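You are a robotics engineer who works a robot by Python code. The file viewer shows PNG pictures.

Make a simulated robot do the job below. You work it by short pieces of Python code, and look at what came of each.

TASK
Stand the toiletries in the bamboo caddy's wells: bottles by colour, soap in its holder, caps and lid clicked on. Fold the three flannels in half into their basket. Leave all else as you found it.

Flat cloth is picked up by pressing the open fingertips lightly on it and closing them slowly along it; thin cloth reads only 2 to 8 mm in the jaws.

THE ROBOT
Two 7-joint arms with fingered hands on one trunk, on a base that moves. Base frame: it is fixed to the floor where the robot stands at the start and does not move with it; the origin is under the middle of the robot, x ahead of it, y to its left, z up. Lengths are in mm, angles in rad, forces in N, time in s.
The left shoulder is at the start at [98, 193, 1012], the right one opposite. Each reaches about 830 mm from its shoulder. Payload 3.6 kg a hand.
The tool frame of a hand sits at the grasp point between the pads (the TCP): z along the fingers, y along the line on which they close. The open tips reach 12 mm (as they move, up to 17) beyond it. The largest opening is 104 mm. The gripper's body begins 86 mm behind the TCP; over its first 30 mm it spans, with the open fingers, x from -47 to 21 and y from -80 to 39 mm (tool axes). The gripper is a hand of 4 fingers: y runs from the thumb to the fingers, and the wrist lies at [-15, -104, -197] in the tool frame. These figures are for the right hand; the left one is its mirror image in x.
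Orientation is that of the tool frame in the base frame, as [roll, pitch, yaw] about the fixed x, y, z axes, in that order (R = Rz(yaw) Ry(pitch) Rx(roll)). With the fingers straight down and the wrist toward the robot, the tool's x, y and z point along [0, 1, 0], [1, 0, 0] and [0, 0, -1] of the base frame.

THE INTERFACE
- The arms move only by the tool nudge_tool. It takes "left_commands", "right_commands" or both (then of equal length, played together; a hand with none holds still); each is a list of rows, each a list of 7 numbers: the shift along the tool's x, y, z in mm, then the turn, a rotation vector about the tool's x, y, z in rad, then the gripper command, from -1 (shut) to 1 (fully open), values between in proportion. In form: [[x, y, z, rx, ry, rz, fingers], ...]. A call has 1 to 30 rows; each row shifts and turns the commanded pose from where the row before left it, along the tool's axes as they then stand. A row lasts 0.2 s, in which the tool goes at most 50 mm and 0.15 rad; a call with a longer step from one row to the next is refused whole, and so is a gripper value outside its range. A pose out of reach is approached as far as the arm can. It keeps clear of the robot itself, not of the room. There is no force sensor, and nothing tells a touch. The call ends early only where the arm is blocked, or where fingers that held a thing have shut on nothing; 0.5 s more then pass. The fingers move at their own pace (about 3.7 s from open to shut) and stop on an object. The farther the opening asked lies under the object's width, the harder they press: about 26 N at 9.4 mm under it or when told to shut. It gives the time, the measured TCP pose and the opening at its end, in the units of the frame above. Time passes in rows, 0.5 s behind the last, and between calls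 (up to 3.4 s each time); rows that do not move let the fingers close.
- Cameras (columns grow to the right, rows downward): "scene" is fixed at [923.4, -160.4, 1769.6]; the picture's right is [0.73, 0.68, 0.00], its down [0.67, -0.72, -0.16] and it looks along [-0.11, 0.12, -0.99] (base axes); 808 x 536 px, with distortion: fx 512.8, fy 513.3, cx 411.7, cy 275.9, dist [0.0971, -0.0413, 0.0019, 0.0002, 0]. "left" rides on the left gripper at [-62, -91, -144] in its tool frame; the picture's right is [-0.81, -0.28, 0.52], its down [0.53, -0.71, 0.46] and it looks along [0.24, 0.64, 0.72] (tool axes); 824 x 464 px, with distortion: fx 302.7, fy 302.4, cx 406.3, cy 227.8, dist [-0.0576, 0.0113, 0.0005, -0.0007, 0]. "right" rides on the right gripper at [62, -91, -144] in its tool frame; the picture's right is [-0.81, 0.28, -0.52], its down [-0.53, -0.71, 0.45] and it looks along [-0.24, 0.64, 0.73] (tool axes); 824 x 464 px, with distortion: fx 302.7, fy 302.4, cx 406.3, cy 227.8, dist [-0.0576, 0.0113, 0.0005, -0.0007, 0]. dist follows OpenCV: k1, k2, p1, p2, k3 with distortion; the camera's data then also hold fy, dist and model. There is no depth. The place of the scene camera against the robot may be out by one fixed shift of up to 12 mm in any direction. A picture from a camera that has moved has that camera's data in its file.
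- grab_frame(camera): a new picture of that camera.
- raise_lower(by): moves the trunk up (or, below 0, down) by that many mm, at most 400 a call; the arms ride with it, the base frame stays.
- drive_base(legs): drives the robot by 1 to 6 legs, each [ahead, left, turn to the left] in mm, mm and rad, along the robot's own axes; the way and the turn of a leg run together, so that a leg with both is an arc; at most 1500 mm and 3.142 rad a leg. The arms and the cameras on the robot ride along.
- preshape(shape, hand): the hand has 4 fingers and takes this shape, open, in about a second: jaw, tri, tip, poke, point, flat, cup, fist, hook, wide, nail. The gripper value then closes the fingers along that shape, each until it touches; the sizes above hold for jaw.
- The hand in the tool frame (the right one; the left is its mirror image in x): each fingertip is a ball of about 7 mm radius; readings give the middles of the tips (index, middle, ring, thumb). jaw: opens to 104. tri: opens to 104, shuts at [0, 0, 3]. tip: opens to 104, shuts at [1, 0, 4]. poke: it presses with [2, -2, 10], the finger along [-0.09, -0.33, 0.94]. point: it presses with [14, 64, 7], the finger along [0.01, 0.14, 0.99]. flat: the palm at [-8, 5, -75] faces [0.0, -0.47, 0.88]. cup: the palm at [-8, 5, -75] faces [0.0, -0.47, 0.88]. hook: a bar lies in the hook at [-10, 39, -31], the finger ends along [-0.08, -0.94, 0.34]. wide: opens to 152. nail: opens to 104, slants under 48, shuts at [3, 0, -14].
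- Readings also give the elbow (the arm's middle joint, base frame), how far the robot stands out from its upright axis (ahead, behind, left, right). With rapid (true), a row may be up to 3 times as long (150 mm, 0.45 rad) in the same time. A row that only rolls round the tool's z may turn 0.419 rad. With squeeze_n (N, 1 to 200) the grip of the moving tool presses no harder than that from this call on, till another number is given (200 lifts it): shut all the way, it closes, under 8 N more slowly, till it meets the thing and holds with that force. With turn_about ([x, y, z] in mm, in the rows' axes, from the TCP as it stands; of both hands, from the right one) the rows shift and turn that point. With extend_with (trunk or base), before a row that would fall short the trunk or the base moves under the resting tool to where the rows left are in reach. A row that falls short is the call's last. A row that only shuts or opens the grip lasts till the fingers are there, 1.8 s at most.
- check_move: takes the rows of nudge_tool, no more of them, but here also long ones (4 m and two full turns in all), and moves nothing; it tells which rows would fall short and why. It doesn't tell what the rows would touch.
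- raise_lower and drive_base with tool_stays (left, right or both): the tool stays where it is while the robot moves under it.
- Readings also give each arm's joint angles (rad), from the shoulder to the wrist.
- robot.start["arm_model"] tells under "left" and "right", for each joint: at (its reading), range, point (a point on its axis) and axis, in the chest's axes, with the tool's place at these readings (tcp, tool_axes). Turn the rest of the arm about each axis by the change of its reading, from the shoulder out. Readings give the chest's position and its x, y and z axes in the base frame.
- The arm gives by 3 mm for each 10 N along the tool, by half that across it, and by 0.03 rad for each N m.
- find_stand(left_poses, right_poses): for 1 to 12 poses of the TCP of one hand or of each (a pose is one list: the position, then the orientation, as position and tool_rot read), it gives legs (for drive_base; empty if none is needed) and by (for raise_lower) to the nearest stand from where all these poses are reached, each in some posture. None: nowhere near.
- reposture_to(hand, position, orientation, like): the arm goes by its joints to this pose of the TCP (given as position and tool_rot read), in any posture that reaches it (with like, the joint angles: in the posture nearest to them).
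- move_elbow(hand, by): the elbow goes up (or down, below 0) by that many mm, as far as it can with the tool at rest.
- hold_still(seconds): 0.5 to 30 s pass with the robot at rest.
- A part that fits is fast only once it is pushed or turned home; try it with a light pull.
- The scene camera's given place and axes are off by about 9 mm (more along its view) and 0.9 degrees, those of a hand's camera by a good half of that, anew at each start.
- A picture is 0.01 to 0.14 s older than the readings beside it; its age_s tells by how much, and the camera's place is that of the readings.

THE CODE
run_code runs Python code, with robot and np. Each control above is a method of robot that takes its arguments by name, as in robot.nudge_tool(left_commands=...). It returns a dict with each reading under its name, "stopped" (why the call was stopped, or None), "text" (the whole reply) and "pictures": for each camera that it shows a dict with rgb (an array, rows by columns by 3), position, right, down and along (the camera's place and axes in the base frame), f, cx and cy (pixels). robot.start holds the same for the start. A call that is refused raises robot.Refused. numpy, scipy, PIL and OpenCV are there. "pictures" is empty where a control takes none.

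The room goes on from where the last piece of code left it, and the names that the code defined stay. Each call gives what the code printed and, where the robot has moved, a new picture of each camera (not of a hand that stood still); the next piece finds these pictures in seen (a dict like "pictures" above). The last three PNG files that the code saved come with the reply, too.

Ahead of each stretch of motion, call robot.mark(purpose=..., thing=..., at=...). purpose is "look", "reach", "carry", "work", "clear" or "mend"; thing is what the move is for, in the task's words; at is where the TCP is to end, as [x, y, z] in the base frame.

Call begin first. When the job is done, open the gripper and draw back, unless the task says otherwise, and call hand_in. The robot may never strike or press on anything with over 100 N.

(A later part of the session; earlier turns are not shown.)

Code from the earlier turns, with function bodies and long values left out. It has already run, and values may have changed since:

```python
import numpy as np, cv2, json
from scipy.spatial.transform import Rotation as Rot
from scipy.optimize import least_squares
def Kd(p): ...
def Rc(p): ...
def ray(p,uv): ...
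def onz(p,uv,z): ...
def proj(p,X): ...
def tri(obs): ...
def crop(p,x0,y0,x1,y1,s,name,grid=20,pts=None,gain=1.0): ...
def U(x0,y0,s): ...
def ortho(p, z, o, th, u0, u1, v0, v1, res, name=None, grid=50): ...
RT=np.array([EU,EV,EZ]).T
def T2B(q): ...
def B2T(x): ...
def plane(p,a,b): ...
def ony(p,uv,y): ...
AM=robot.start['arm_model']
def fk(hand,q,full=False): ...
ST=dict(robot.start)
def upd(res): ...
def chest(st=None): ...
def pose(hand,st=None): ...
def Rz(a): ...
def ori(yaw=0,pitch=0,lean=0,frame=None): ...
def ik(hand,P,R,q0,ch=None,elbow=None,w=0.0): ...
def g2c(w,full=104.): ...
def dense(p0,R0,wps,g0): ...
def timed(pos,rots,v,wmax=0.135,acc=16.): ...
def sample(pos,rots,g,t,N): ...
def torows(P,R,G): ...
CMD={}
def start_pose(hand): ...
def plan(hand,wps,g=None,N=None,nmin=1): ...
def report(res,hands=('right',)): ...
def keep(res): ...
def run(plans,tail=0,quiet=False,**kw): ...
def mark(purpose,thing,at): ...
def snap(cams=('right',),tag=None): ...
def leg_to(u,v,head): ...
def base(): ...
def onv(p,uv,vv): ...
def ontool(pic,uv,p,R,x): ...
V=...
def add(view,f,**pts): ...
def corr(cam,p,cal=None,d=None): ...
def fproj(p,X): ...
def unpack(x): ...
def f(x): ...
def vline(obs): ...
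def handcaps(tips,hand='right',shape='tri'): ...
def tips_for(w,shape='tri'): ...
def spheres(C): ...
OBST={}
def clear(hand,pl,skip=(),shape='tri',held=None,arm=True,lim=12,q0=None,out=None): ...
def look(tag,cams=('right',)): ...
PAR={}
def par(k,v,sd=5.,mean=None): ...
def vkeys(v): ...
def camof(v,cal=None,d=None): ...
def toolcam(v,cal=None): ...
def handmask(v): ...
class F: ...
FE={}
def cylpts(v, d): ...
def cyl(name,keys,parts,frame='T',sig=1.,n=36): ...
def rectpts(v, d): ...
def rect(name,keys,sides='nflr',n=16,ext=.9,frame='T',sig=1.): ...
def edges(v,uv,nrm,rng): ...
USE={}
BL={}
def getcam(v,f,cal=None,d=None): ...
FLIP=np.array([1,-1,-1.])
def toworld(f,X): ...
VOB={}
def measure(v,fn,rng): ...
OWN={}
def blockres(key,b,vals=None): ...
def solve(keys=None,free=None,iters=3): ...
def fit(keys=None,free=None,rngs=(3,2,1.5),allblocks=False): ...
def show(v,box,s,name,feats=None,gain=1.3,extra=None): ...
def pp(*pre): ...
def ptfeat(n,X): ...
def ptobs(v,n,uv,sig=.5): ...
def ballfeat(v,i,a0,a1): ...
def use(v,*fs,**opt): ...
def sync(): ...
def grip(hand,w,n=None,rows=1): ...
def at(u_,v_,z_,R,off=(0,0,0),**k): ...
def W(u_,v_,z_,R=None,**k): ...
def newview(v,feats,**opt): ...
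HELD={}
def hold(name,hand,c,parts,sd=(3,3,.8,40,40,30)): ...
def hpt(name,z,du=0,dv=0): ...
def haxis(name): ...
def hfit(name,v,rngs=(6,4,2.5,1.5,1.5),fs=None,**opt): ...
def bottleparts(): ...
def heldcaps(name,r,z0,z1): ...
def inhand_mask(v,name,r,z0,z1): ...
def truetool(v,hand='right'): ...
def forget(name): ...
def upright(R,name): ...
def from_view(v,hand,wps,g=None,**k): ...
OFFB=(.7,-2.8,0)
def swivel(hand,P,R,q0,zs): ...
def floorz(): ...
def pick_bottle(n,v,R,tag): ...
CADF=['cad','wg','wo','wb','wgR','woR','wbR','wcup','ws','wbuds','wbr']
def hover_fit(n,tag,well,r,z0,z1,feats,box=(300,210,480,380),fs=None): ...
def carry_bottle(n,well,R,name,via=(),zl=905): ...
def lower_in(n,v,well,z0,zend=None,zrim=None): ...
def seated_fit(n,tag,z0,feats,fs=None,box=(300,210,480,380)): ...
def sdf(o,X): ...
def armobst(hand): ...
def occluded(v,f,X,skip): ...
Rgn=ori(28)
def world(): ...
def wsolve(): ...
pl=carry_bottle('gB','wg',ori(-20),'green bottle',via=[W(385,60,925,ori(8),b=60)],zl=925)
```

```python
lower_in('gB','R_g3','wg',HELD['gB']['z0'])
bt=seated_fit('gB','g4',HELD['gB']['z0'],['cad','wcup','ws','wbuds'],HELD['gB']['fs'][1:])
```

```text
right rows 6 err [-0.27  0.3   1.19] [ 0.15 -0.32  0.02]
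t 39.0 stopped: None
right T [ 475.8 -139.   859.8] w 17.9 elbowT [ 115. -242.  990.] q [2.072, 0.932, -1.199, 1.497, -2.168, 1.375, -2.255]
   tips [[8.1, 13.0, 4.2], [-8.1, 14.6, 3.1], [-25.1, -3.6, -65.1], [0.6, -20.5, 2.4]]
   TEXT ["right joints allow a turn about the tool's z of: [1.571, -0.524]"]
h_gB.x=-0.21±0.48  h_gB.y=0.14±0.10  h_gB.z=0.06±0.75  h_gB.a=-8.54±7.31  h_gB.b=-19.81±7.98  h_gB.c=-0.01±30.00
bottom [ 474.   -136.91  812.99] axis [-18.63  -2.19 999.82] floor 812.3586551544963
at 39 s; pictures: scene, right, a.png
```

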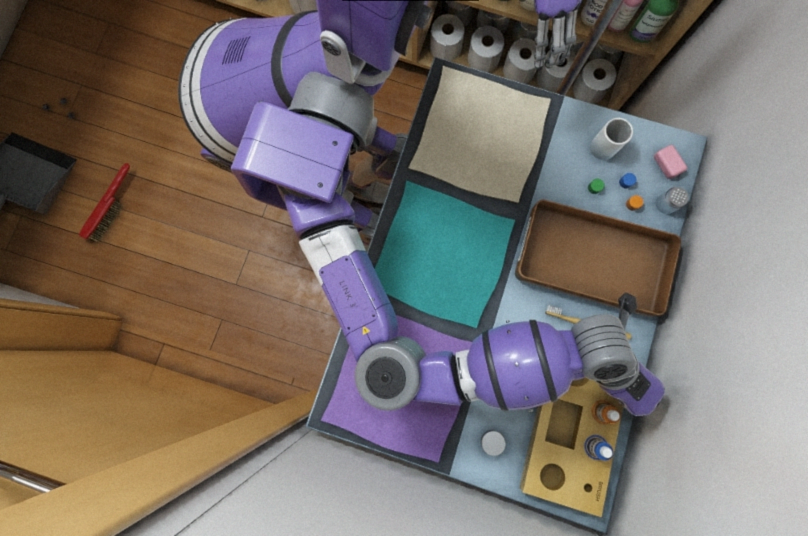

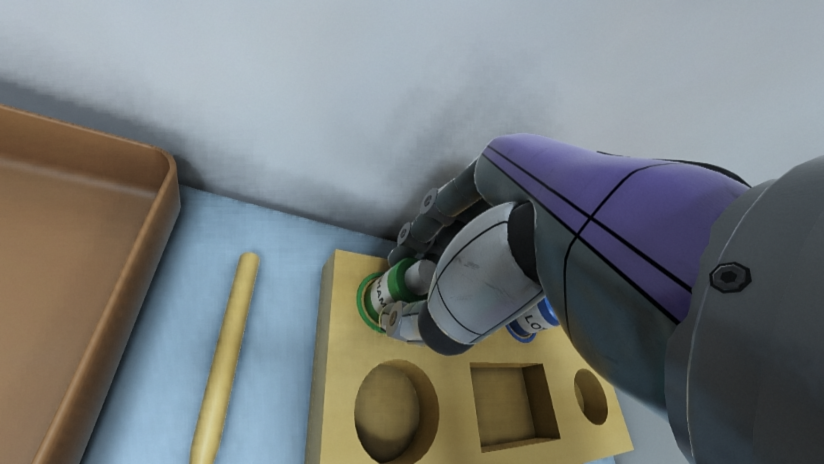

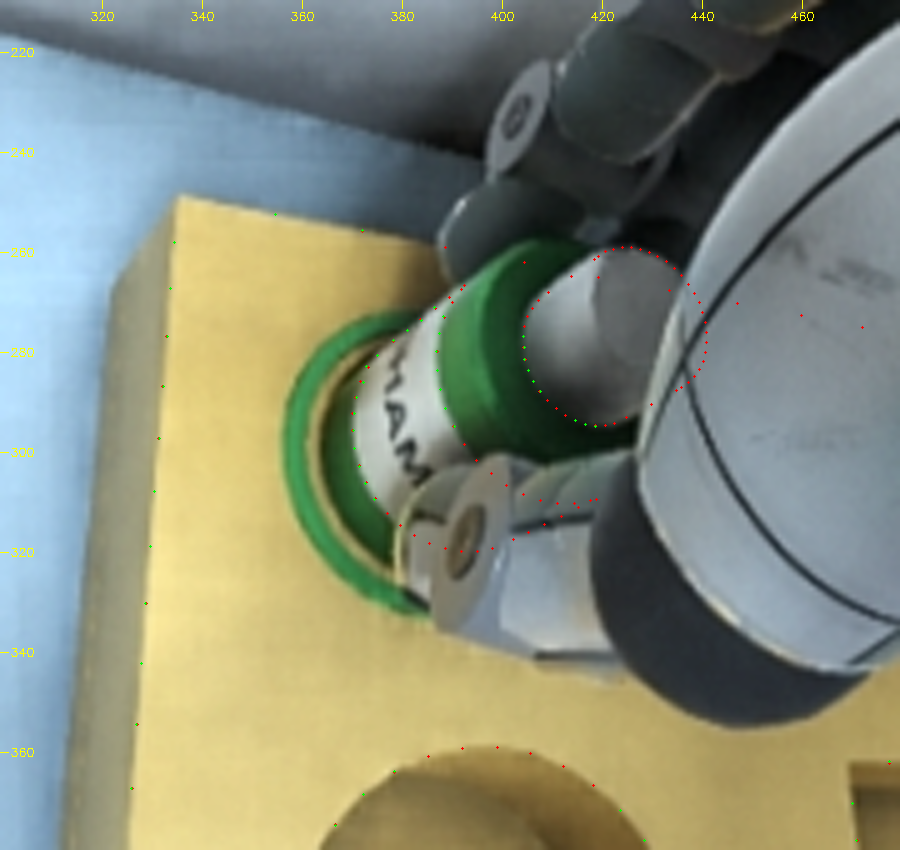

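```python
OBST['gB']=('cyl',473.5,-137,14,812,883)
mark('clear','green bottle',T2B([476,-139,917]))
grip('right',42)
look('g5',('right','left'))
par('hol.u',314.5);par('hol.v',-161);par('hol.hu',35.5,2);par('hol.hv',23.5,2);par('hol.th',0,3);par('hol.z',838,5);par('hol.iu',32,2);par('hol.iv',20,2);par('hol.zf',807,4)
rect('hol',['hol.u','hol.v','hol.hu','hol.hv','hol.th','hol.z'],n=12,ext=.72);rect('holi',['hol.u','hol.v','hol.iu','hol.iv','hol.th','hol.z'],n=12,ext=.72);rect('holb',['hol.u','hol.v','hol.hu','hol.hv','hol.th','zt'],n=12,ext=.72)
for k in('hol','holi','holb'): OWN[k]=('holder',)
show('R_o1',(190,280,370,464),6,'a.png',['hol','holi','holb'])
show('R_o2',(190,270,390,464),6,'b.png',['hol','holi','holb'])
show('R3',(440,320,540,420),9,'c.png',['hol','holi','holb'])
```

```text
t 40.4 stopped: None
right T [ 475.6 -139.1  858.8] w 42.8 elbowT [ 115. -242.  990.] q [2.07, 0.932, -1.199, 1.497, -2.168, 1.375, -2.255]
   tips [[8.9, 27.7, 4.9], [-8.9, 28.5, 3.6], [-24.6, -6.5, -56.0], [-0.1, -29.5, 3.2]]
   TEXT ["right joints allow a turn about the tool's z of: [1.571, -0.524]"]
at 40 s; pictures: scene, right, a.png, b.png, c.png
```

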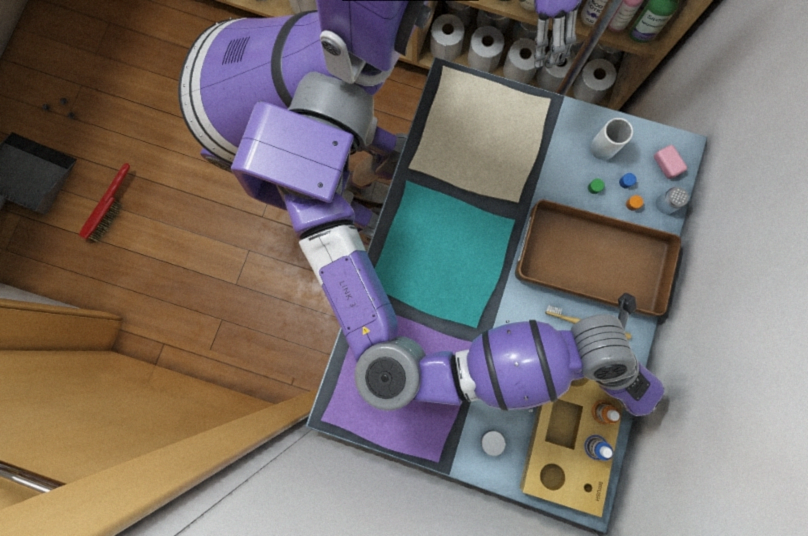

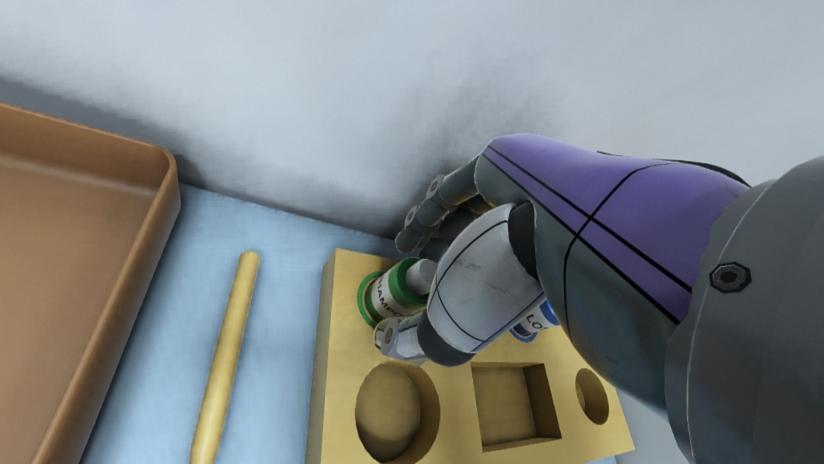

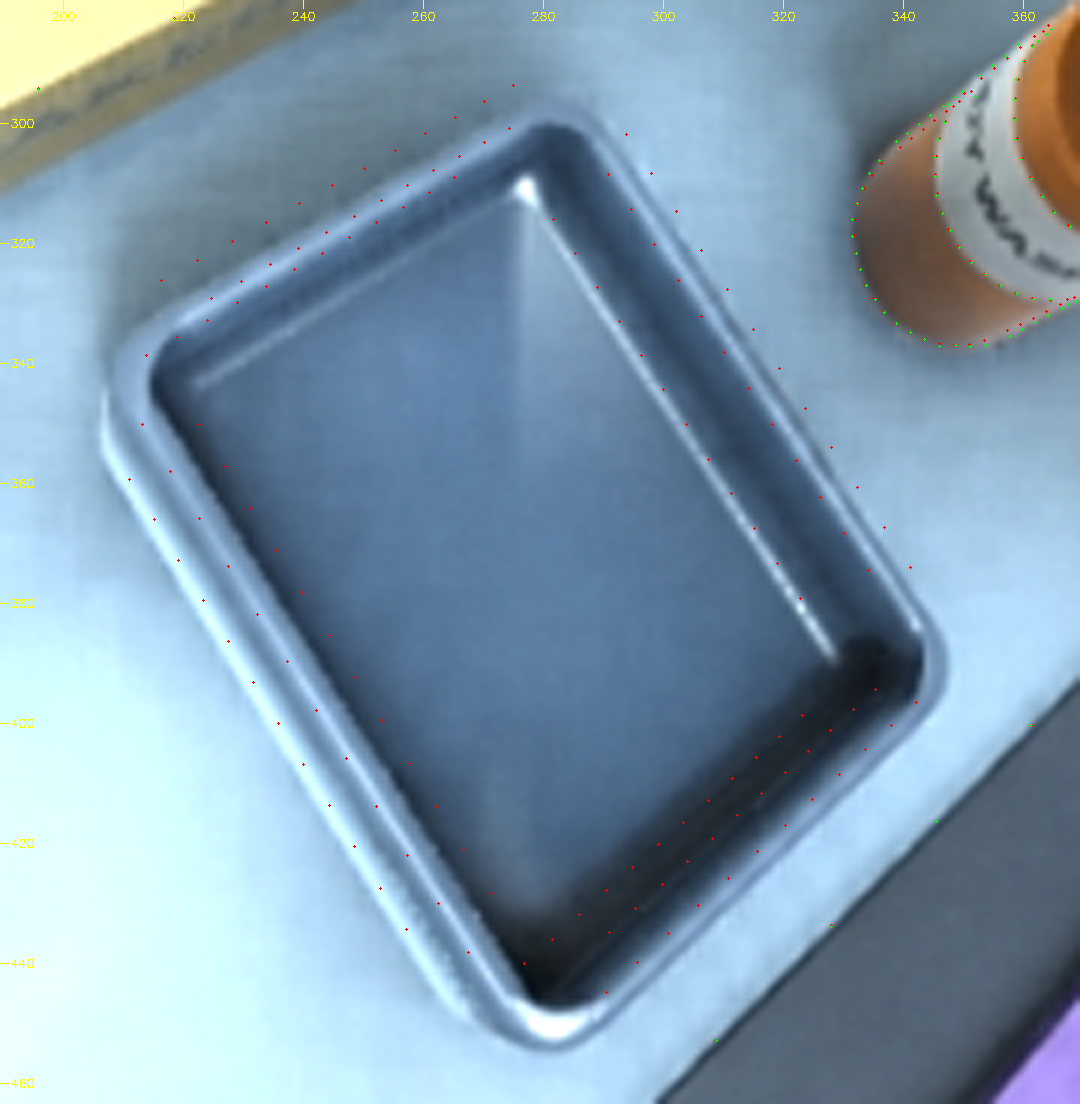

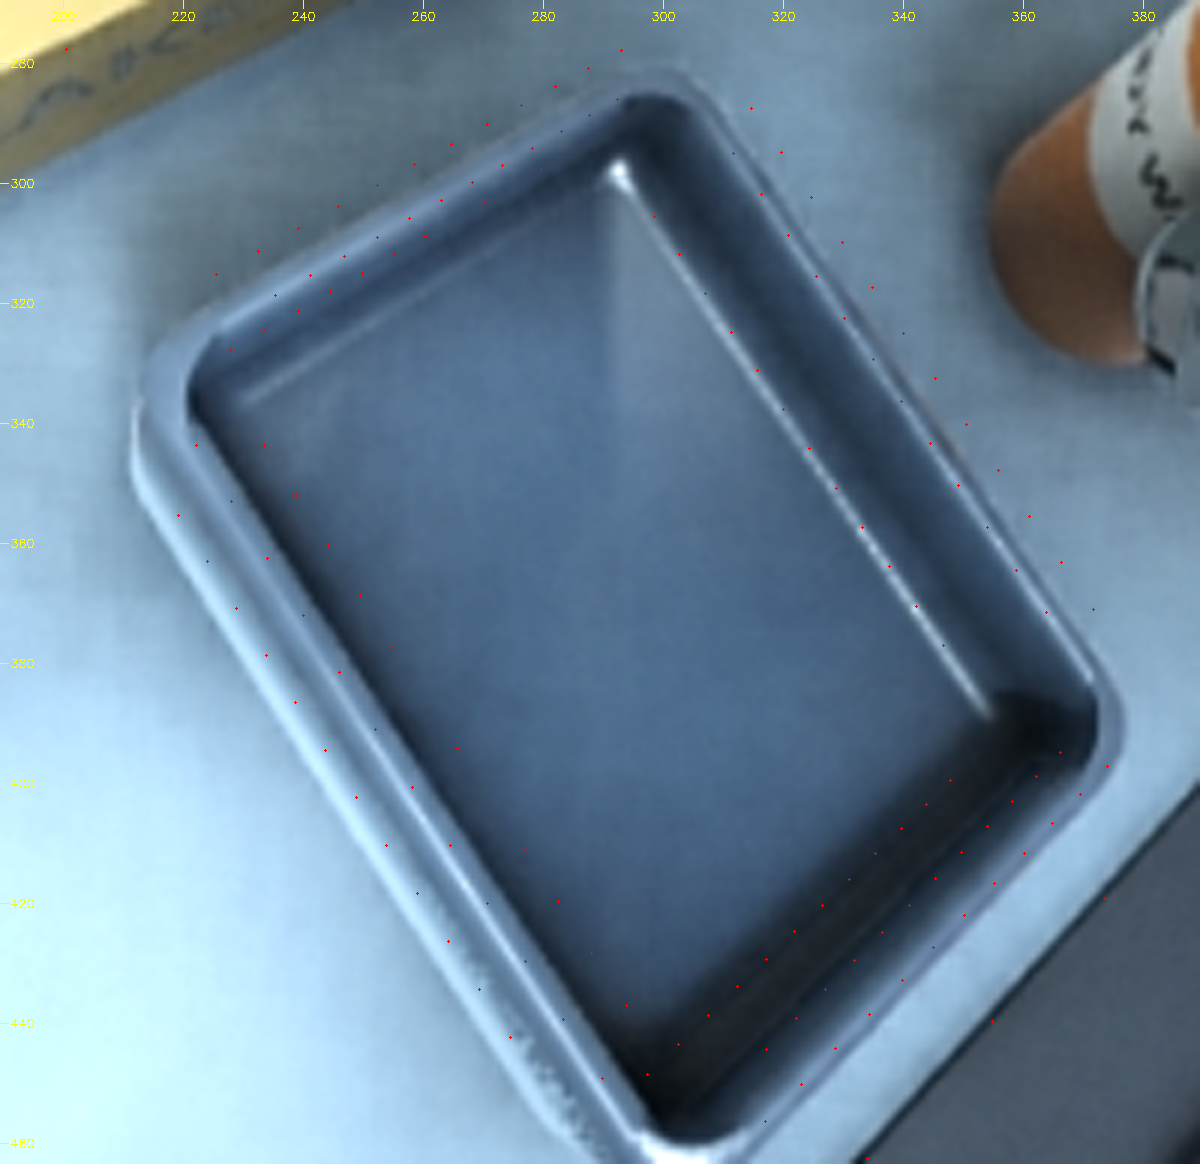

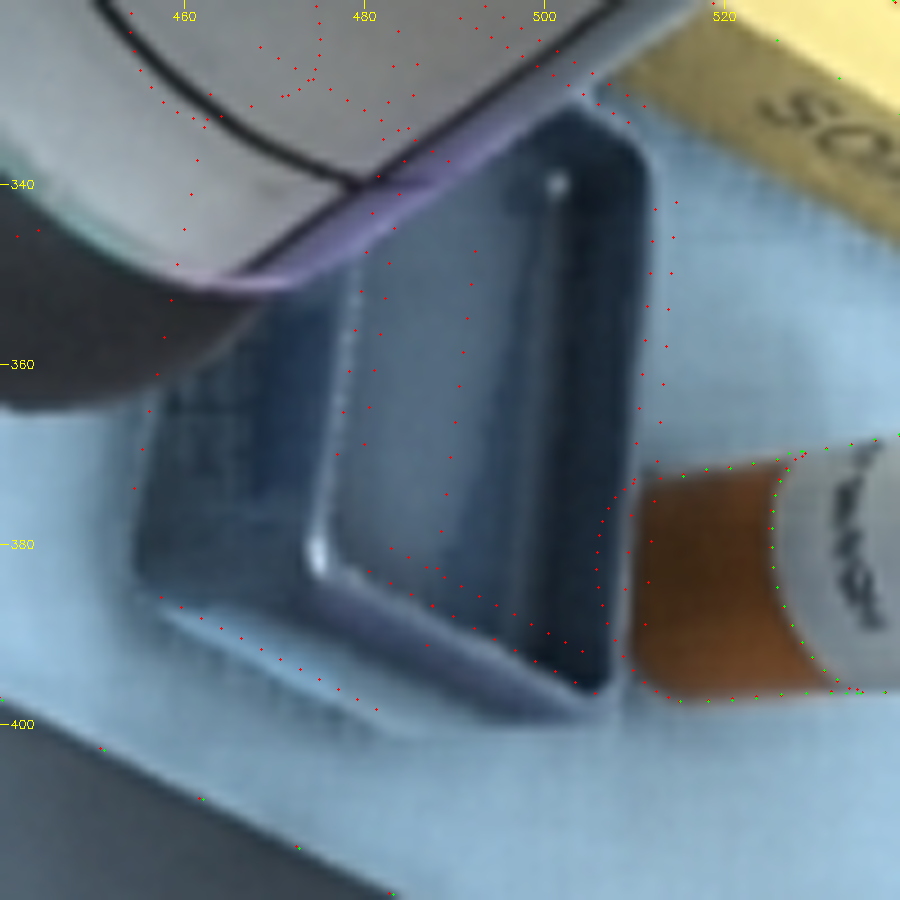

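```python
def manual(v,fn,uvs,sides=None,sig=.6):
    """points picked by eye on feature fn; sides: one of n,f,l,r per point for rectangles"""
    f=FE[fn];vals=np.array([PAR[k] for k in f.keys]);cam=getcam(v,f);uvs=np.array(uvs,float);D=[];N=[]
    for i,q in enumerate(uvs):
        if sides:
            t=np.linspace(-1,1,201);o=np.ones(201);s_=sides[i];d={'n':np.c_[-o,t],'f':np.c_[o,t],'l':np.c_[t,o],'r':np.c_[t,-o]}[s_];e=d+([0,.01] if s_ in'nf' else[.01,0])
        else: d,e=f.gen(vals,B2T(cam['position']) if f.frame=='T' else cam['position']*FLIP)
        uv=fproj(cam,toworld(f,f.pts(vals,d)));j=np.linalg.norm(uv-q,axis=1).argmin();tg=fproj(cam,toworld(f,f.pts(vals,e[j:j+1])))[0]-uv[j];tg/=np.linalg.norm(tg)
        D.append(d[j]);N.append([tg[1],-tg[0]])
    BL[(v,fn)]=dict(D=np.array(D),m=uvs,n=np.array(N),sig=np.full(len(uvs),sig))
def cp(x0,y0,s,*P): f=U(x0,y0,s);return [f(*p) for p in P]
rect('holf',['hol.u','hol.v','hol.fu','hol.fv','hol.th','hol.zf']);par('hol.fu',31,2);par('hol.fv',19,2)
for it in range(3):
    manual('R_o1','hol',cp(190,280,6,(170,313),(350,212),(500,122),(640,178),(780,380),(920,590),(900,750),(760,887),(640,1005),(128,430),(300,700),(450,935)),'fffrrrnnnlll')
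    manual('R_o1','holi',cp(190,280,6,(200,325),(350,236),(510,141),(890,725),(750,862),(630,978),(170,412),(320,655),(480,925)),'fffnnnlll')
    manual('R_o1','holb',cp(190,280,6,(112,475),(260,715),(420,968)),'lll')
    manual('R_o2','hol',cp(190,270,6,(200,316),(400,192),(590,78),(740,125),(920,385),(1095,650),(1080,812),(900,1000),(770,1140),(165,455),(400,822),(600,1140)),'fffrrrnnnlll')
    manual('R_o2','holi',cp(190,270,6,(230,328),(420,213),(600,104),(1060,790),(900,958),(770,1095),(205,440),(420,765),(620,1090)),'fffnnnlll')
    manual('R_o2','holb',cp(190,270,6,(150,510),(350,830),(520,1100)),'lll')
    manual('R3','hol',cp(440,320,9,(652,220),(638,450),(624,660),(350,598),(560,708),(345,290),(315,520)),'rrrnnll',.9)
    manual('R3','holb',cp(440,320,9,(158,420),(135,550),(200,640),(370,722)),'llnn',.9)
    manual('S0','hol',cp(440,290,5,(330,265),(470,310),(495,350),(476,420),(430,440),(300,400),(270,360),(291,285)),'llffrrnn',.6)
    ks={k for k in BL if k[1].startswith('hol')};solve(ks,lambda k:k.startswith('hol.'))
pp('hol.','ws.','cad.th')
for k in ks: print(k,(blockres(k,BL[k])[0]*BL[k]['sig']).round(1))
show('R_o2',(190,270,390,464),5,'a.png',['hol','holi','holb'])
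show('L3',(400,20,470,90),12,'b.png',['hol','holi','holb'],gain=1.8)
show('R0',(380,0,440,60),14,'c.png',['hol','holi','holb'])
```

```text
cad.th=2.27±0.06  ws.u=417.19±0.31  ws.v=-237.36±0.32  ws.hu=25.18±0.05  ws.hv=37.07±0.06  hol.u=312.90±0.10  hol.v=-160.72±0.16  hol.hu=36.04±0.17  hol.hv=24.13±0.14  hol.th=0.77±0.19  hol.z=834.27±0.59  hol.iu=33.86±0.18  hol.iv=21.63±0.19  hol.zf=807.00±0.00  hol.fu=31.00±0.00  hol.fv=19.00±0.00
('R_o2', 'holb') [-0.5 -1.6 -3.1]
('R_o1', 'holb') [ 0.5  0.1 -0.4]
('S0', 'hol') [ 0.6  0.7 -0.1 -0.2  0.2  0.5 -1.1 -1.1]
('R3', 'hol') [-0.   0.1  0.2  0.3  0.   1.3  1.6]
('R3', 'holb') [ 1.7  1.8 -0.1  0.2]
('R_o2', 'holi') [ 0.2  0.6  1.   0.3  0.4  0.3 -0.5 -0.3 -2.9]
('R_o1', 'holi') [-2.2 -2.  -1.9 -1.7 -2.1 -2.3  3.   2.5  0.3]
('R_o2', 'hol') [-0.4  0.8  1.3 -0.2 -0.4 -2.1 -0.3  0.4  0.3 -0.6 -1.3 -3.3]
('R_o1', 'hol') [-2.  -2.4 -1.9  0.1  0.6  0.2 -2.  -2.2 -2.5  1.3  1.5  1.2]
at 40 s; pictures: a.png, b.png, c.png
```

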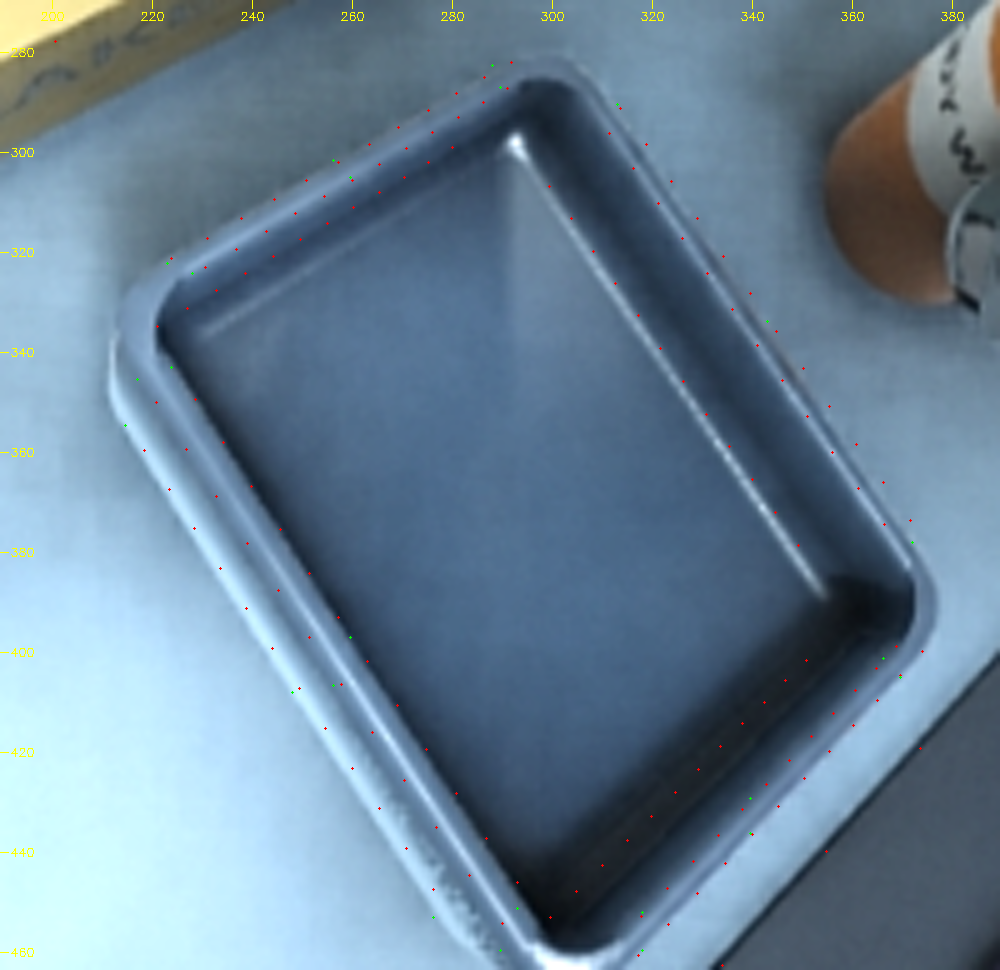

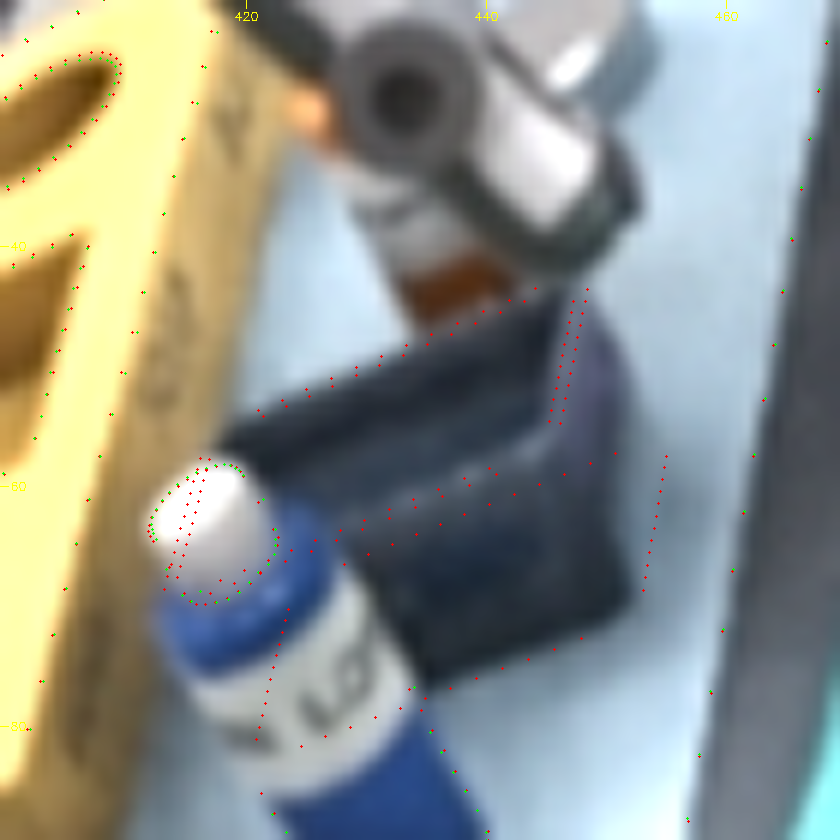

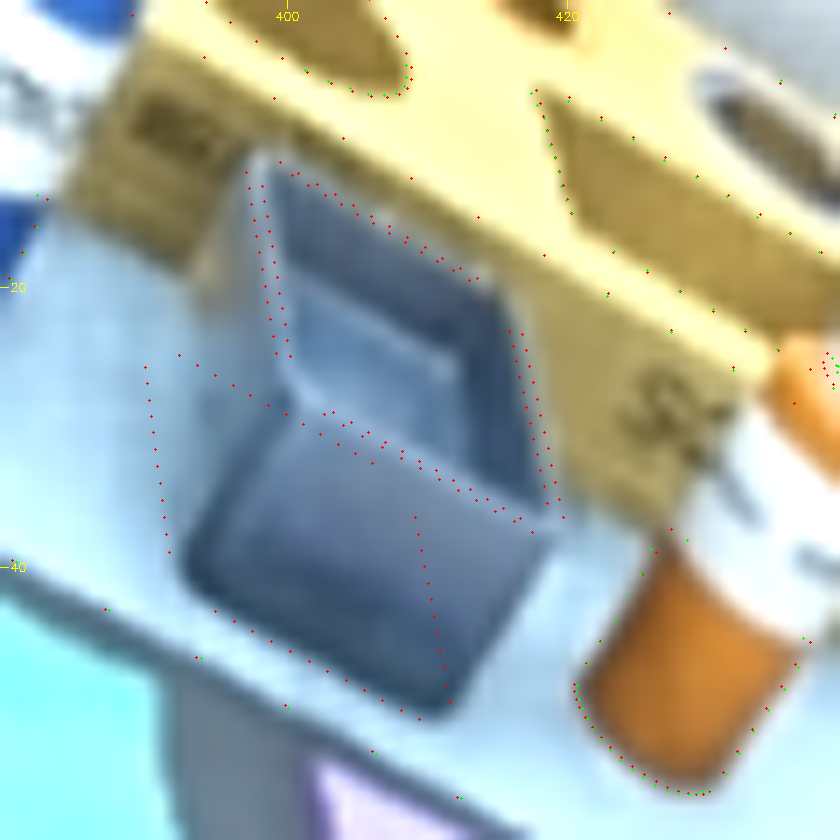

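```python
VOB['R_o2']=dict(VOB['R_o1']);VOB['R_g2']=dict(VOB['R_g1'])
fit([k for k in USE if k[0]=='R_o2' and not k[1].startswith('h')],lambda k:k.startswith('R_o2:'));pp('R_o2:','R_o1:')
par('hol.bu',35,2);par('hol.bv',23,2)
rect('holb',['hol.u','hol.v','hol.bu','hol.bv','hol.th','zt'],n=12,ext=.72)
manual('R0','holb',cp(380,0,14,(250,628),(400,706)),'nn');manual('L3','holb',cp(400,20,12,(450,683),(590,626),(633,560),(633,420)),'llnn')
manual('L3','hol',cp(400,20,12,(260,410),(520,292)),'rr');manual('R0','hol',cp(380,0,14,(300,165),(480,272)),'ff')
par('hol.zf',818,6)
manual('R_o2','holf',cp(190,270,6,(260,392),(420,292),(660,240),(820,470),(970,690)),'ffrrr');manual('R_o1','holf',cp(190,280,6,(220,372),(400,260),(560,240),(700,455),(820,635)),'ffrrr');manual('R0','holf',cp(380,0,14,(310,280),(440,355)),'ff',.4);manual('R3','holf',cp(440,320,9,(553,260),(540,460)),'rr',.6)
ks={k for k in BL if k[1].startswith('hol')};solve(ks,lambda k:k.startswith('hol.'),5)
pp('hol.')
for k in ks: print(k,(blockres(k,BL[k])[0]*BL[k]['sig']).round(1))
OBST['holder']=('box',PAR['hol.u'],PAR['hol.v'],36,24,PAR['hol.th'],803,PAR['hol.z'])
p,R=pose('right');c=B2T(p)
Rh=ori(PAR['hol.th'])
pl=plan('right',[W(c[0],c[1],917,R,v=30,b=25),W(PAR['hol.u']+25,PAR['hol.v'],900,ori(-3),b=25,g=76),W(PAR['hol.u'],PAR['hol.v'],858,Rh,v=25,g=80)])
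q=clear('right',pl,lim=20)
CMD['right']=(pl[0][-1],pl[1][-1])
pl2=plan('right',[W(PAR['hol.u'],PAR['hol.v'],833,Rh,g=80),W(PAR['hol.u'],PAR['hol.v'],885,Rh,g=72),W(417,-237,885,ori(-87.7)),W(417,-237,845,ori(-87.7),g=82)],g=80);CMD.clear()
q=clear('right',pl2,lim=30,q0=q)
```

```text
R_o1:0=-0.08±0.24  R_o1:1=-0.77±0.27  R_o1:2=0.22±0.18  R_o1:3=-0.57±0.70  R_o1:4=-0.08±0.74  R_o1:5=-0.26±0.58  R_o2:0=-0.16±0.13  R_o2:1=-0.86±0.15  R_o2:2=0.11±0.12  R_o2:3=-0.78±0.65  R_o2:4=0.68±0.67  R_o2:5=-0.43±0.58
hol.u=312.18±0.08  hol.v=-160.90±0.15  hol.hu=35.94±0.15  hol.hv=23.96±0.12  hol.th=0.30±0.15  hol.z=835.04±0.47  hol.iu=33.69±0.15  hol.iv=21.39±0.18  hol.zf=824.53±0.54  hol.fu=30.02±0.20  hol.fv=16.82±0.27  hol.bu=34.92±0.62  hol.bv=24.20±0.19
('R_o2', 'holb') [ 0.6  0.1 -0.9]
('R_o1', 'holb') [-0.2 -0.1 -0.1]
('S0', 'hol') [ 0.5  0.4  0.2  0.2  0.1  0.7 -0.7 -0.9]
('R3', 'hol') [-0.7 -0.4 -0.2  0.5  0.5  0.6  1. ]
('R_o2', 'holf') [-0.2  0.1 -0.6  0.  -0.2]
('R_o1', 'holf') [-0.1  0.3  0.1  0.   0.1]
('R3', 'holb') [ 1.7  1.9 -0.6 -0.1]
('R0', 'holb') [-0.   0.1]
('L3', 'hol') [-0.5 -0.1]
('R0', 'hol') [0.3 0.3]
('R_o2', 'holi') [ 0.2  0.8  1.4  0.6  0.4  0.2 -0.4  0.5 -1.6]
('R_o1', 'holi') [-0.9 -0.7 -0.4 -0.2 -0.8 -1.2  1.4  1.3 -0.4]
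('R3', 'holf') [0.2 1. ]
('R0', 'holf') [-0. -0.]
('R_o2', 'hol') [-0.6  0.8  1.6  0.4  0.6 -0.7  0.2  0.6  0.2 -0.2 -0.2 -1.6]
('R_o1', 'hol') [-0.9 -1.2 -0.6 -0.7  0.2  0.1 -0.5 -0.8 -1.2 -0.2  0.5  0.7]
('L3', 'holb') [0.4 0.7 1.  3.2]
clear {'back': (16.7, 0), 'rwall': (9.9, 9), 'holder': (14.6, 9), 'caddy': (12.8, 0), 'frame': (-0.1, 9), 'oB': (7.1, 0), 'gB': (-1.4, 0)} rows 9 ikerr 0.0 elbow [ -41. -318. 1011.] q [ 1.99  1.5  -1.18  2.11 -1.88  1.19 -2.48]
clear {'back': (46.3, 16), 'rwall': (9.6, 1), 'table': (29.8, 16), 'holder': (5.7, 1), 'caddy': (-0.9, 16), 'frame': (-0.4, 1), 'oB': (29.6, 16)} rows 16 ikerr 0.0 elbow [ 128. -230.  998.] q [ 2.13  0.88 -1.32  1.33 -2.31  1.94 -1.34]
at 40 s; pictures: none, as the robot has not moved
```

```python
def swq(hand,z):
    P,R=pose(hand);q0=np.array(ST[hand+'_joint angles']);c_,Rch=chest();Pc=(P-c_)@Rch;Rcc=Rch.T@R;rg=np.array(AM[hand]['range'])
    def f(q):
        p,r,pts,_=fk(hand,q,True)
        return np.r_[p-Pc,300*Rot.from_matrix(r@Rcc.T).as_rotvec(),.05*(q-q0),.3*((c_+Rch@pts[3])[2]-z)]
    return least_squares(f,np.clip(q0,rg[:,0]+1e-3,rg[:,1]-1e-3),bounds=(rg[:,0],rg[:,1])).x
def trace(hand,pl,q):
    for p,r in zip(pl[0],pl[1]):
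        q,e,E,Wp=ik(hand,p,r,q);print('   ',B2T(p).round(),'elbow',B2T(E).round(),q,round(e,1))
    return q
for z in(930,905):
    q=swq('right',z);print(z,q)
    q=clear('right',pl,lim=20,q0=q)
    q2=clear('right',pl2,lim=30,q0=q)
q=trace('right',pl,swq('right',915));q=trace('right',pl2,q)
```

```text
930 [ 1.77  0.79 -0.7   1.5  -2.41  1.57 -2.42]
clear {'back': (16.7, 0), 'rwall': (12.0, 9), 'holder': (14.6, 9), 'caddy': (12.8, 0), 'frame': (2.0, 9), 'oB': (7.1, 0), 'gB': (-1.4, 0)} rows 9 ikerr 0.0 elbow [ -35. -316.  984.] q [ 1.34  1.43 -0.47  2.11 -1.92  1.29 -2.52]
clear {'back': (46.3, 16), 'rwall': (11.4, 1), 'table': (29.8, 16), 'holder': (5.7, 1), 'caddy': (-0.9, 16), 'frame': (1.4, 1), 'oB': (29.6, 16)} rows 16 ikerr 0.0 elbow [ 128. -230.  998.] q [ 2.13  0.88 -1.32  1.33 -2.31  1.94 -1.34]
905 [ 1.68  0.69 -0.5   1.5  -2.54  1.65 -2.52]
clear {'back': (16.7, 0), 'rwall': (46.9, 9), 'table': (11.5, 9), 'holder': (14.6, 9), 'caddy': (12.8, 0), 'oB': (7.1, 0), 'gB': (-1.4, 0)} rows 9 ikerr 0.0 elbow [  -2. -281.  885.] q [ 1.08  1.06  0.03  2.11 -2.11  1.65 -2.69]
clear {'back': (46.3, 16), 'rwall': (46.9, 2), 'table': (5.9, 1), 'holder': (5.7, 1), 'caddy': (-0.9, 16), 'oB': (29.6, 16)} rows 16 ikerr 0.0 elbow [ 128. -230.  998.] q [ 2.13  0.88 -1.32  1.33 -2.31  1.94 -1.34]
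    [ 476. -139.  859.] elbow [ 131. -205.  915.] [ 1.72  0.74 -0.58  1.5  -2.49  1.62 -2.48] 0.0
    [ 476. -139.  869.] elbow [ 134. -204.  920.] [ 1.74  0.73 -0.58  1.49 -2.48  1.64 -2.49] 0.0
    [ 476. -139.  893.] elbow [ 141. -202.  932.] [ 1.8   0.72 -0.58  1.47 -2.47  1.68 -2.51] 0.0
    [ 461. -141.  914.] elbow [ 136. -210.  939.] [ 1.82  0.75 -0.55  1.53 -2.43  1.73 -2.53] 0.0
    [ 423. -147.  911.] elbow [ 108. -235.  930.] [ 1.72  0.86 -0.48  1.69 -2.32  1.74 -2.55] 0.0
    [ 382. -154.  906.] elbow [  73. -260.  925.] [ 1.6   0.98 -0.39  1.85 -2.2   1.73 -2.57] 0.0
    [ 348. -159.  900.] elbow [  39. -280.  926.] [ 1.47  1.09 -0.3   1.97 -2.09  1.68 -2.59] 0.0
    [ 329. -161.  886.] elbow [  12. -292.  927.] [ 1.33  1.16 -0.21  2.04 -2.04  1.61 -2.6 ] 0.0
    [ 318. -161.  867.] elbow [ -10. -299.  927.] [ 1.18  1.21 -0.14  2.09 -2.02  1.53 -2.6 ] 0.0
    [ 312. -161.  858.] elbow [ -20. -302.  928.] [ 1.1   1.23 -0.1   2.11 -2.01  1.49 -2.6 ] 0.0
    [ 312. -161.  858.] elbow [ -20. -302.  928.] [ 1.1   1.23 -0.1   2.11 -2.01  1.49 -2.6 ] 0.0
    [ 312. -161.  846.] elbow [ -24. -302.  924.] [ 1.05  1.23 -0.08  2.11 -2.03  1.46 -2.6 ] 0.0
    [ 312. -161.  860.] elbow [ -19. -302.  928.] [ 1.11  1.23 -0.1   2.11 -2.01  1.5  -2.6 ] 0.0
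    [ 320. -166.  881.] elbow [  -1. -297.  929.] [ 1.25  1.19 -0.16  2.07 -2.03  1.6  -2.57] 0.0
    [ 326. -171.  884.] elbow [  12. -292.  926.] [ 1.32  1.16 -0.21  2.06 -2.12  1.68 -2.45] 0.0
    [ 335. -177.  885.] elbow [  26. -285.  922.] [ 1.38  1.11 -0.27  2.04 -2.21  1.75 -2.36] 0.0
    [ 344. -184.  885.] elbow [  40. -277.  919.] [ 1.44  1.07 -0.32  2.   -2.3   1.83 -2.27] 0.0
    [ 353. -191.  885.] elbow [  55. -269.  917.] [ 1.5   1.02 -0.37  1.96 -2.39  1.9  -2.19] 0.0
    [ 362. -197.  885.] elbow [  70. -260.  917.] [ 1.55  0.97 -0.42  1.9  -2.47  1.96 -2.11] 0.0
    [ 371. -204.  885.] elbow [  82. -253.  922.] [ 1.62  0.94 -0.49  1.83 -2.53  2.01 -2.03] 0.0
    [ 380. -210.  885.] elbow [  89. -255.  943.] [ 1.75  0.97 -0.67  1.75 -2.5   2.01 -1.87] 0.0
    [ 390. -217.  885.] elbow [  98. -253.  964.] [ 1.88  0.97 -0.86  1.66 -2.45  2.01 -1.73] 0.0
    [ 399. -224.  885.] elbow [ 108. -248.  984.] [ 2.01  0.95 -1.03  1.56 -2.4   2.01 -1.6 ] 0.0
    [ 407. -230.  884.] elbow [ 119. -239. 1000.] [ 2.12  0.92 -1.18  1.45 -2.35  2.01 -1.49] 0.0
    [ 413. -234.  880.] elbow [ 129. -230. 1012.] [ 2.19  0.88 -1.3   1.35 -2.3   2.01 -1.38] 0.0
    [ 417. -237.  857.] elbow [ 129. -229. 1003.] [ 2.15  0.88 -1.31  1.33 -2.31  1.96 -1.36] 0.0
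    [ 417. -237.  845.] elbow [ 128. -230.  998.] [ 2.13  0.88 -1.32  1.33 -2.31  1.94 -1.34] 0.0
at 40 s; pictures: none, as the robot has not moved
```

```python
mark('reach','soap holder',T2B([PAR['hol.u'],PAR['hol.v'],834]))
res=upd(robot.move_elbow(hand='right',by=-80));report(res)
p,R=pose('right');c=B2T(p)
pl=plan('right',[W(c[0],c[1],915,R,v=30,b=25),W(PAR['hol.u']+45,PAR['hol.v'],898,ori(-8),b=25,g=72),W(PAR['hol.u']+12,PAR['hol.v'],868,Rh,v=25,g=80)])
q=trace('right',pl,np.array(ST['right_joint angles']))
```

```text
t 41.7 stopped: None
right T [ 476.2 -139.1  858.9] w 43.0 elbowT [ 131. -205.  915.] q [1.714, 0.733, -0.572, 1.492, -2.487, 1.614, -2.484]
   tips [[8.9, 27.7, 4.9], [-8.9, 28.5, 3.6], [-24.6, -6.5, -56.0], [-0.1, -29.5, 3.2]]
    [ 476. -139.  859.] elbow [ 131. -205.  915.] [ 1.71  0.73 -0.57  1.49 -2.49  1.61 -2.48] 0.0
    [ 476. -139.  870.] elbow [ 134. -204.  921.] [ 1.74  0.73 -0.57  1.49 -2.48  1.63 -2.49] 0.0
    [ 476. -139.  895.] elbow [ 141. -201.  934.] [ 1.8   0.72 -0.57  1.47 -2.47  1.68 -2.51] 0.0
    [ 455. -143.  912.] elbow [ 131. -214.  937.] [ 1.79  0.77 -0.54  1.55 -2.42  1.73 -2.53] 0.0
    [ 414. -150.  906.] elbow [ 100. -240.  927.] [ 1.68  0.88 -0.47  1.73 -2.31  1.75 -2.53] 0.0
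    [ 374. -158.  900.] elbow [  64. -265.  924.] [ 1.56  1.   -0.38  1.89 -2.2   1.73 -2.54] 0.0
    [ 349. -161.  889.] elbow [  34. -281.  923.] [ 1.43  1.09 -0.3   1.98 -2.12  1.67 -2.56] 0.0
    [ 332. -161.  875.] elbow [   9. -292.  924.] [ 1.29  1.16 -0.21  2.04 -2.05  1.58 -2.6 ] 0.0
    [ 324. -161.  868.] elbow [  -4. -297.  926.] [ 1.21  1.19 -0.17  2.06 -2.02  1.53 -2.62] 0.0
at 42 s; pictures: scene
```

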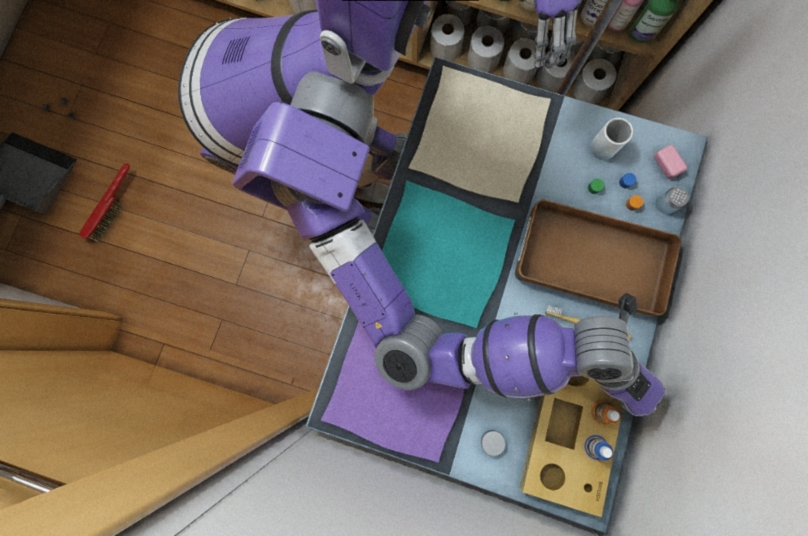

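```python
pl=plan('right',[W(c[0],c[1],915,R,v=30,b=25),W(PAR['hol.u']+45,PAR['hol.v'],895,ori(-8),b=25,g=72),W(PAR['hol.u']+1,PAR['hol.v'],860,Rh,v=25,g=80)])
clear('right',pl,lim=20,arm=False)
res=run({'right':pl},tail=1)
o=look('h1',('right','scene'))
# bottles as they now stand in the wells
def wellbottle(n,u_,v_):
    m='W'+n;par(m+'.u',u_,2);par(m+'.v',v_,2)
    for k,d in dict(zs='bot.zs',zn='bot.zn',l0='bot.l0',l1='bot.l1').items():
        if 'W.'+k not in PAR: par('W.'+k,PAR[d]+9.7,1.5)
    cyl(m+'n',[m+'.u',m+'.v','bot.rn','W.zs','W.zn'],['topfar','bot','sil'],n=24);cyl(m+'l',[m+'.u',m+'.v','bot.rl','W.l0','W.l1'],['bot','topnear','sil']);OWN[m+'n']=OWN[m+'l']=(n,)
wellbottle('bB',478.3,-256.6);wellbottle('oB',476,-197.7);wellbottle('gB',473.7,-137)
newview('R_h1',CADF+['mat','WgBn','WgBl','WoBn','WoBl'])
use('R_o1','WbBn','WbBl');use('R_o2','WbBn','WbBl')
fit([k for k in USE if k[0]=='R_h1'],free=lambda k:k.startswith('R_h1:'))
fit([k for k in USE if k[1].startswith('W')],free=lambda k:k.startswith('W'))
pp('R_h1','W')
show('R_h1',(220,100,520,420),4,'a.png',['hol','holi','holb'])
```

```text
clear {'back': (16.2, 1), 'holder': (16.2, 9), 'caddy': (12.8, 0), 'oB': (7.0, 0), 'gB': (-2.0, 0)} rows 9
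right rows 10 err [ 0.21 -0.48  0.5 ] [-0.29 -0.21  0.04]
t 43.8 stopped: None
right T [ 313.4 -161.4  860.5] w 79.9 elbowT [ -34. -315.  982.] q [1.33, 1.419, -0.447, 2.105, -1.929, 1.304, -2.522]
   tips [[9.2, 47.2, 4.5], [-7.9, 46.9, 3.6], [-24.6, -6.5, -56.0], [0.7, -48.0, 3.1]]
   TEXT ["right joints allow a turn about the tool's z of: [5.585, -0.349]"]
WbB.u=477.75±0.40  WbB.v=-256.95±0.35  W.zs=871.50±0.37  W.zn=882.95±0.31  W.l0=841.33±0.46  W.l1=863.62±0.40  WoB.u=476.00±0.00  WoB.v=-197.70±0.00  WgB.u=473.15±0.67  WgB.v=-137.19±0.15  R_h1:0=-0.23±0.15  R_h1:1=0.54±0.19  R_h1:2=0.35±0.20  R_h1:3=0.46±0.86  R_h1:4=-0.27±0.80  R_h1:5=0.48±0.49
at 44 s; pictures: scene, right, a.png
```

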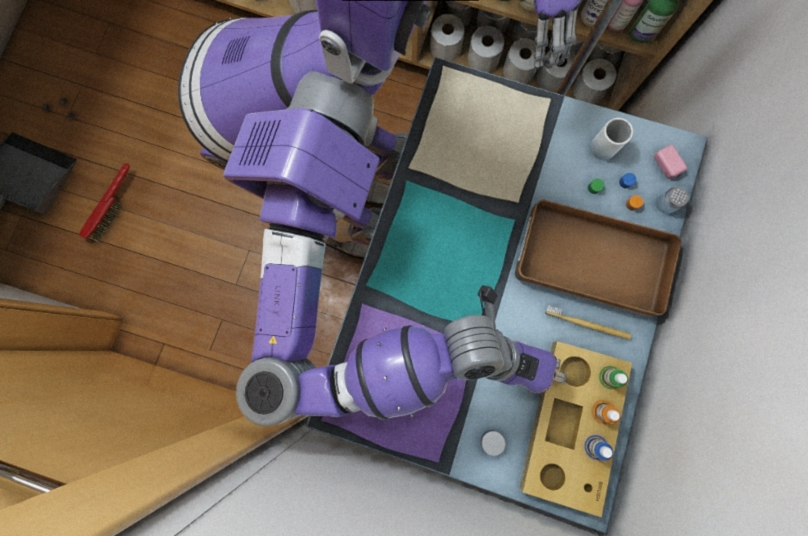

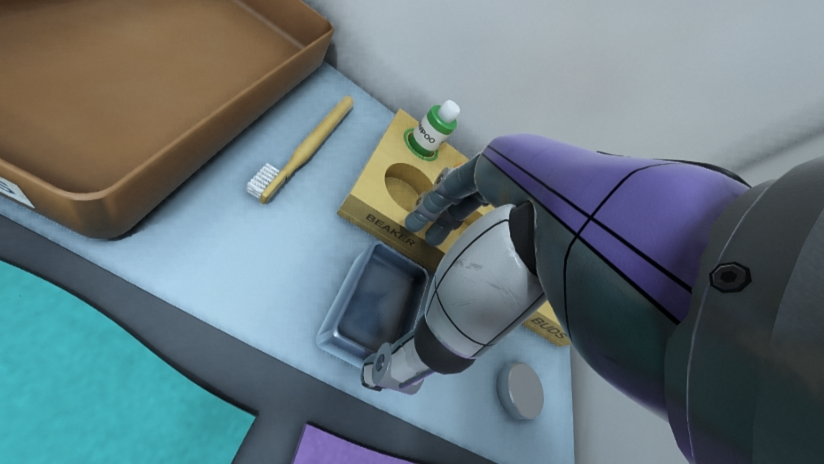

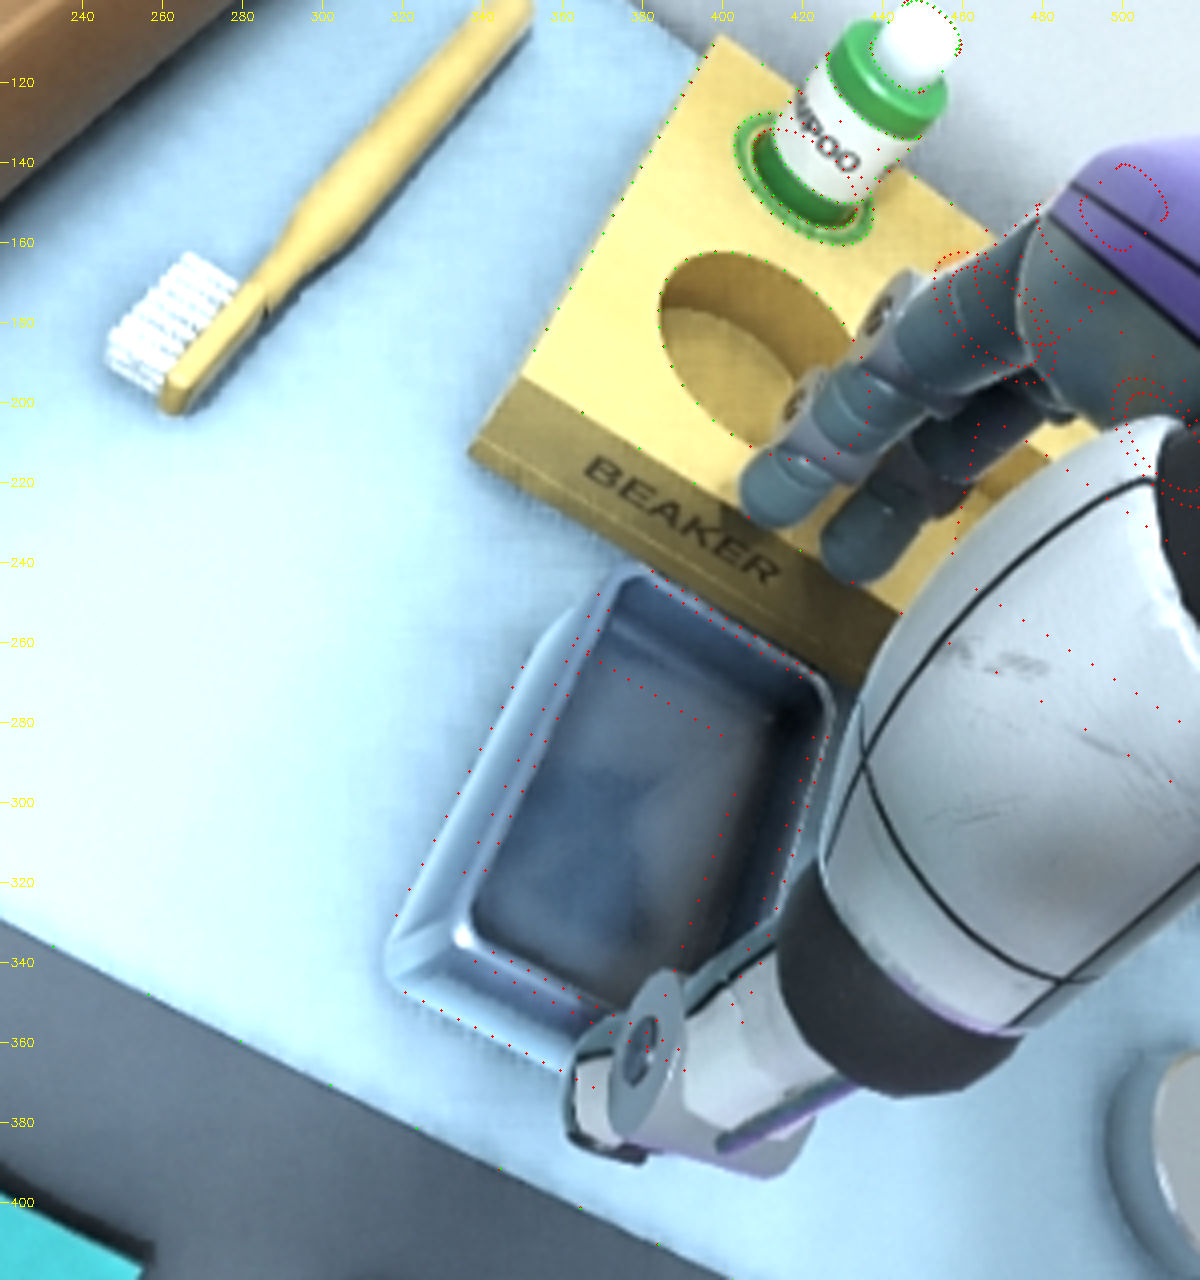

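```python
print(ST['stands out'],base(),B2T(ST['chest position']))
Sx=corr('scene',V['S_h1'][1],{'scene':np.array([PAR[f'scene.{i}'] for i in range(6)])})
crop(V['S_h1'][1],200,330,360,470,7,'a.png',gain=1.3)
# door frame edges as vertical lines, from scene and left views
print('frame floor corners',[B2T(onz(camof('L0'),uv,0)) for uv in cp(300,0,2,(760,440),(805,453))])
s=U(0,0,2)
for a in [(300,1020),(560,870),(50,1030),(400,865),(0,1015),(620,785)]:
    v_=ray(Sx,s(*a))@RT;o_=B2T(Sx['position']);print(a,(o_+v_*(-390-o_[1])/v_[1]).round())
Rg2=ori(PAR['hol.th'])
p,R=truetool('R_h1')
pl=from_view('R_h1','right',[W(PAR['hol.u']+.8,PAR['hol.v'],834.5,Rg2,v=14)])
q=trace('right',pl,np.array(ST['right_joint angles']))
```

```text
[580.0, 290.0, 550.0, 570.0] (array([-197.3,  183.8]), np.float64(0.45)) [-111.59  183.11 1023.8 ]
frame floor corners [array([ -33.81, -388.51,    0.  ]), array([ -91.95, -393.1 ,    0.  ])]
(300, 1020) [ -29. -390. 1301.]
(560, 870) [ -24. -390.  910.]
(50, 1030) [ -83. -390. 1367.]
(400, 865) [-100. -390. 1039.]
(0, 1015) [-101. -390. 1368.]
(620, 785) [ -95. -390.  324.]
    [ 314. -161.  861.] elbow [ -33. -315.  981.] [ 1.33  1.42 -0.45  2.1  -1.93  1.31 -2.52] 0.0
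    [ 313. -161.  853.] elbow [ -36. -316.  982.] [ 1.31  1.43 -0.45  2.11 -1.94  1.28 -2.51] 0.0
    [ 313. -161.  842.] elbow [ -38. -316.  983.] [ 1.28  1.44 -0.47  2.11 -1.96  1.24 -2.5 ] 0.0
    [ 313. -161.  834.] elbow [ -40. -317.  983.] [ 1.26  1.44 -0.48  2.11 -1.97  1.21 -2.49] 0.0
at 44 s; pictures: a.png
```

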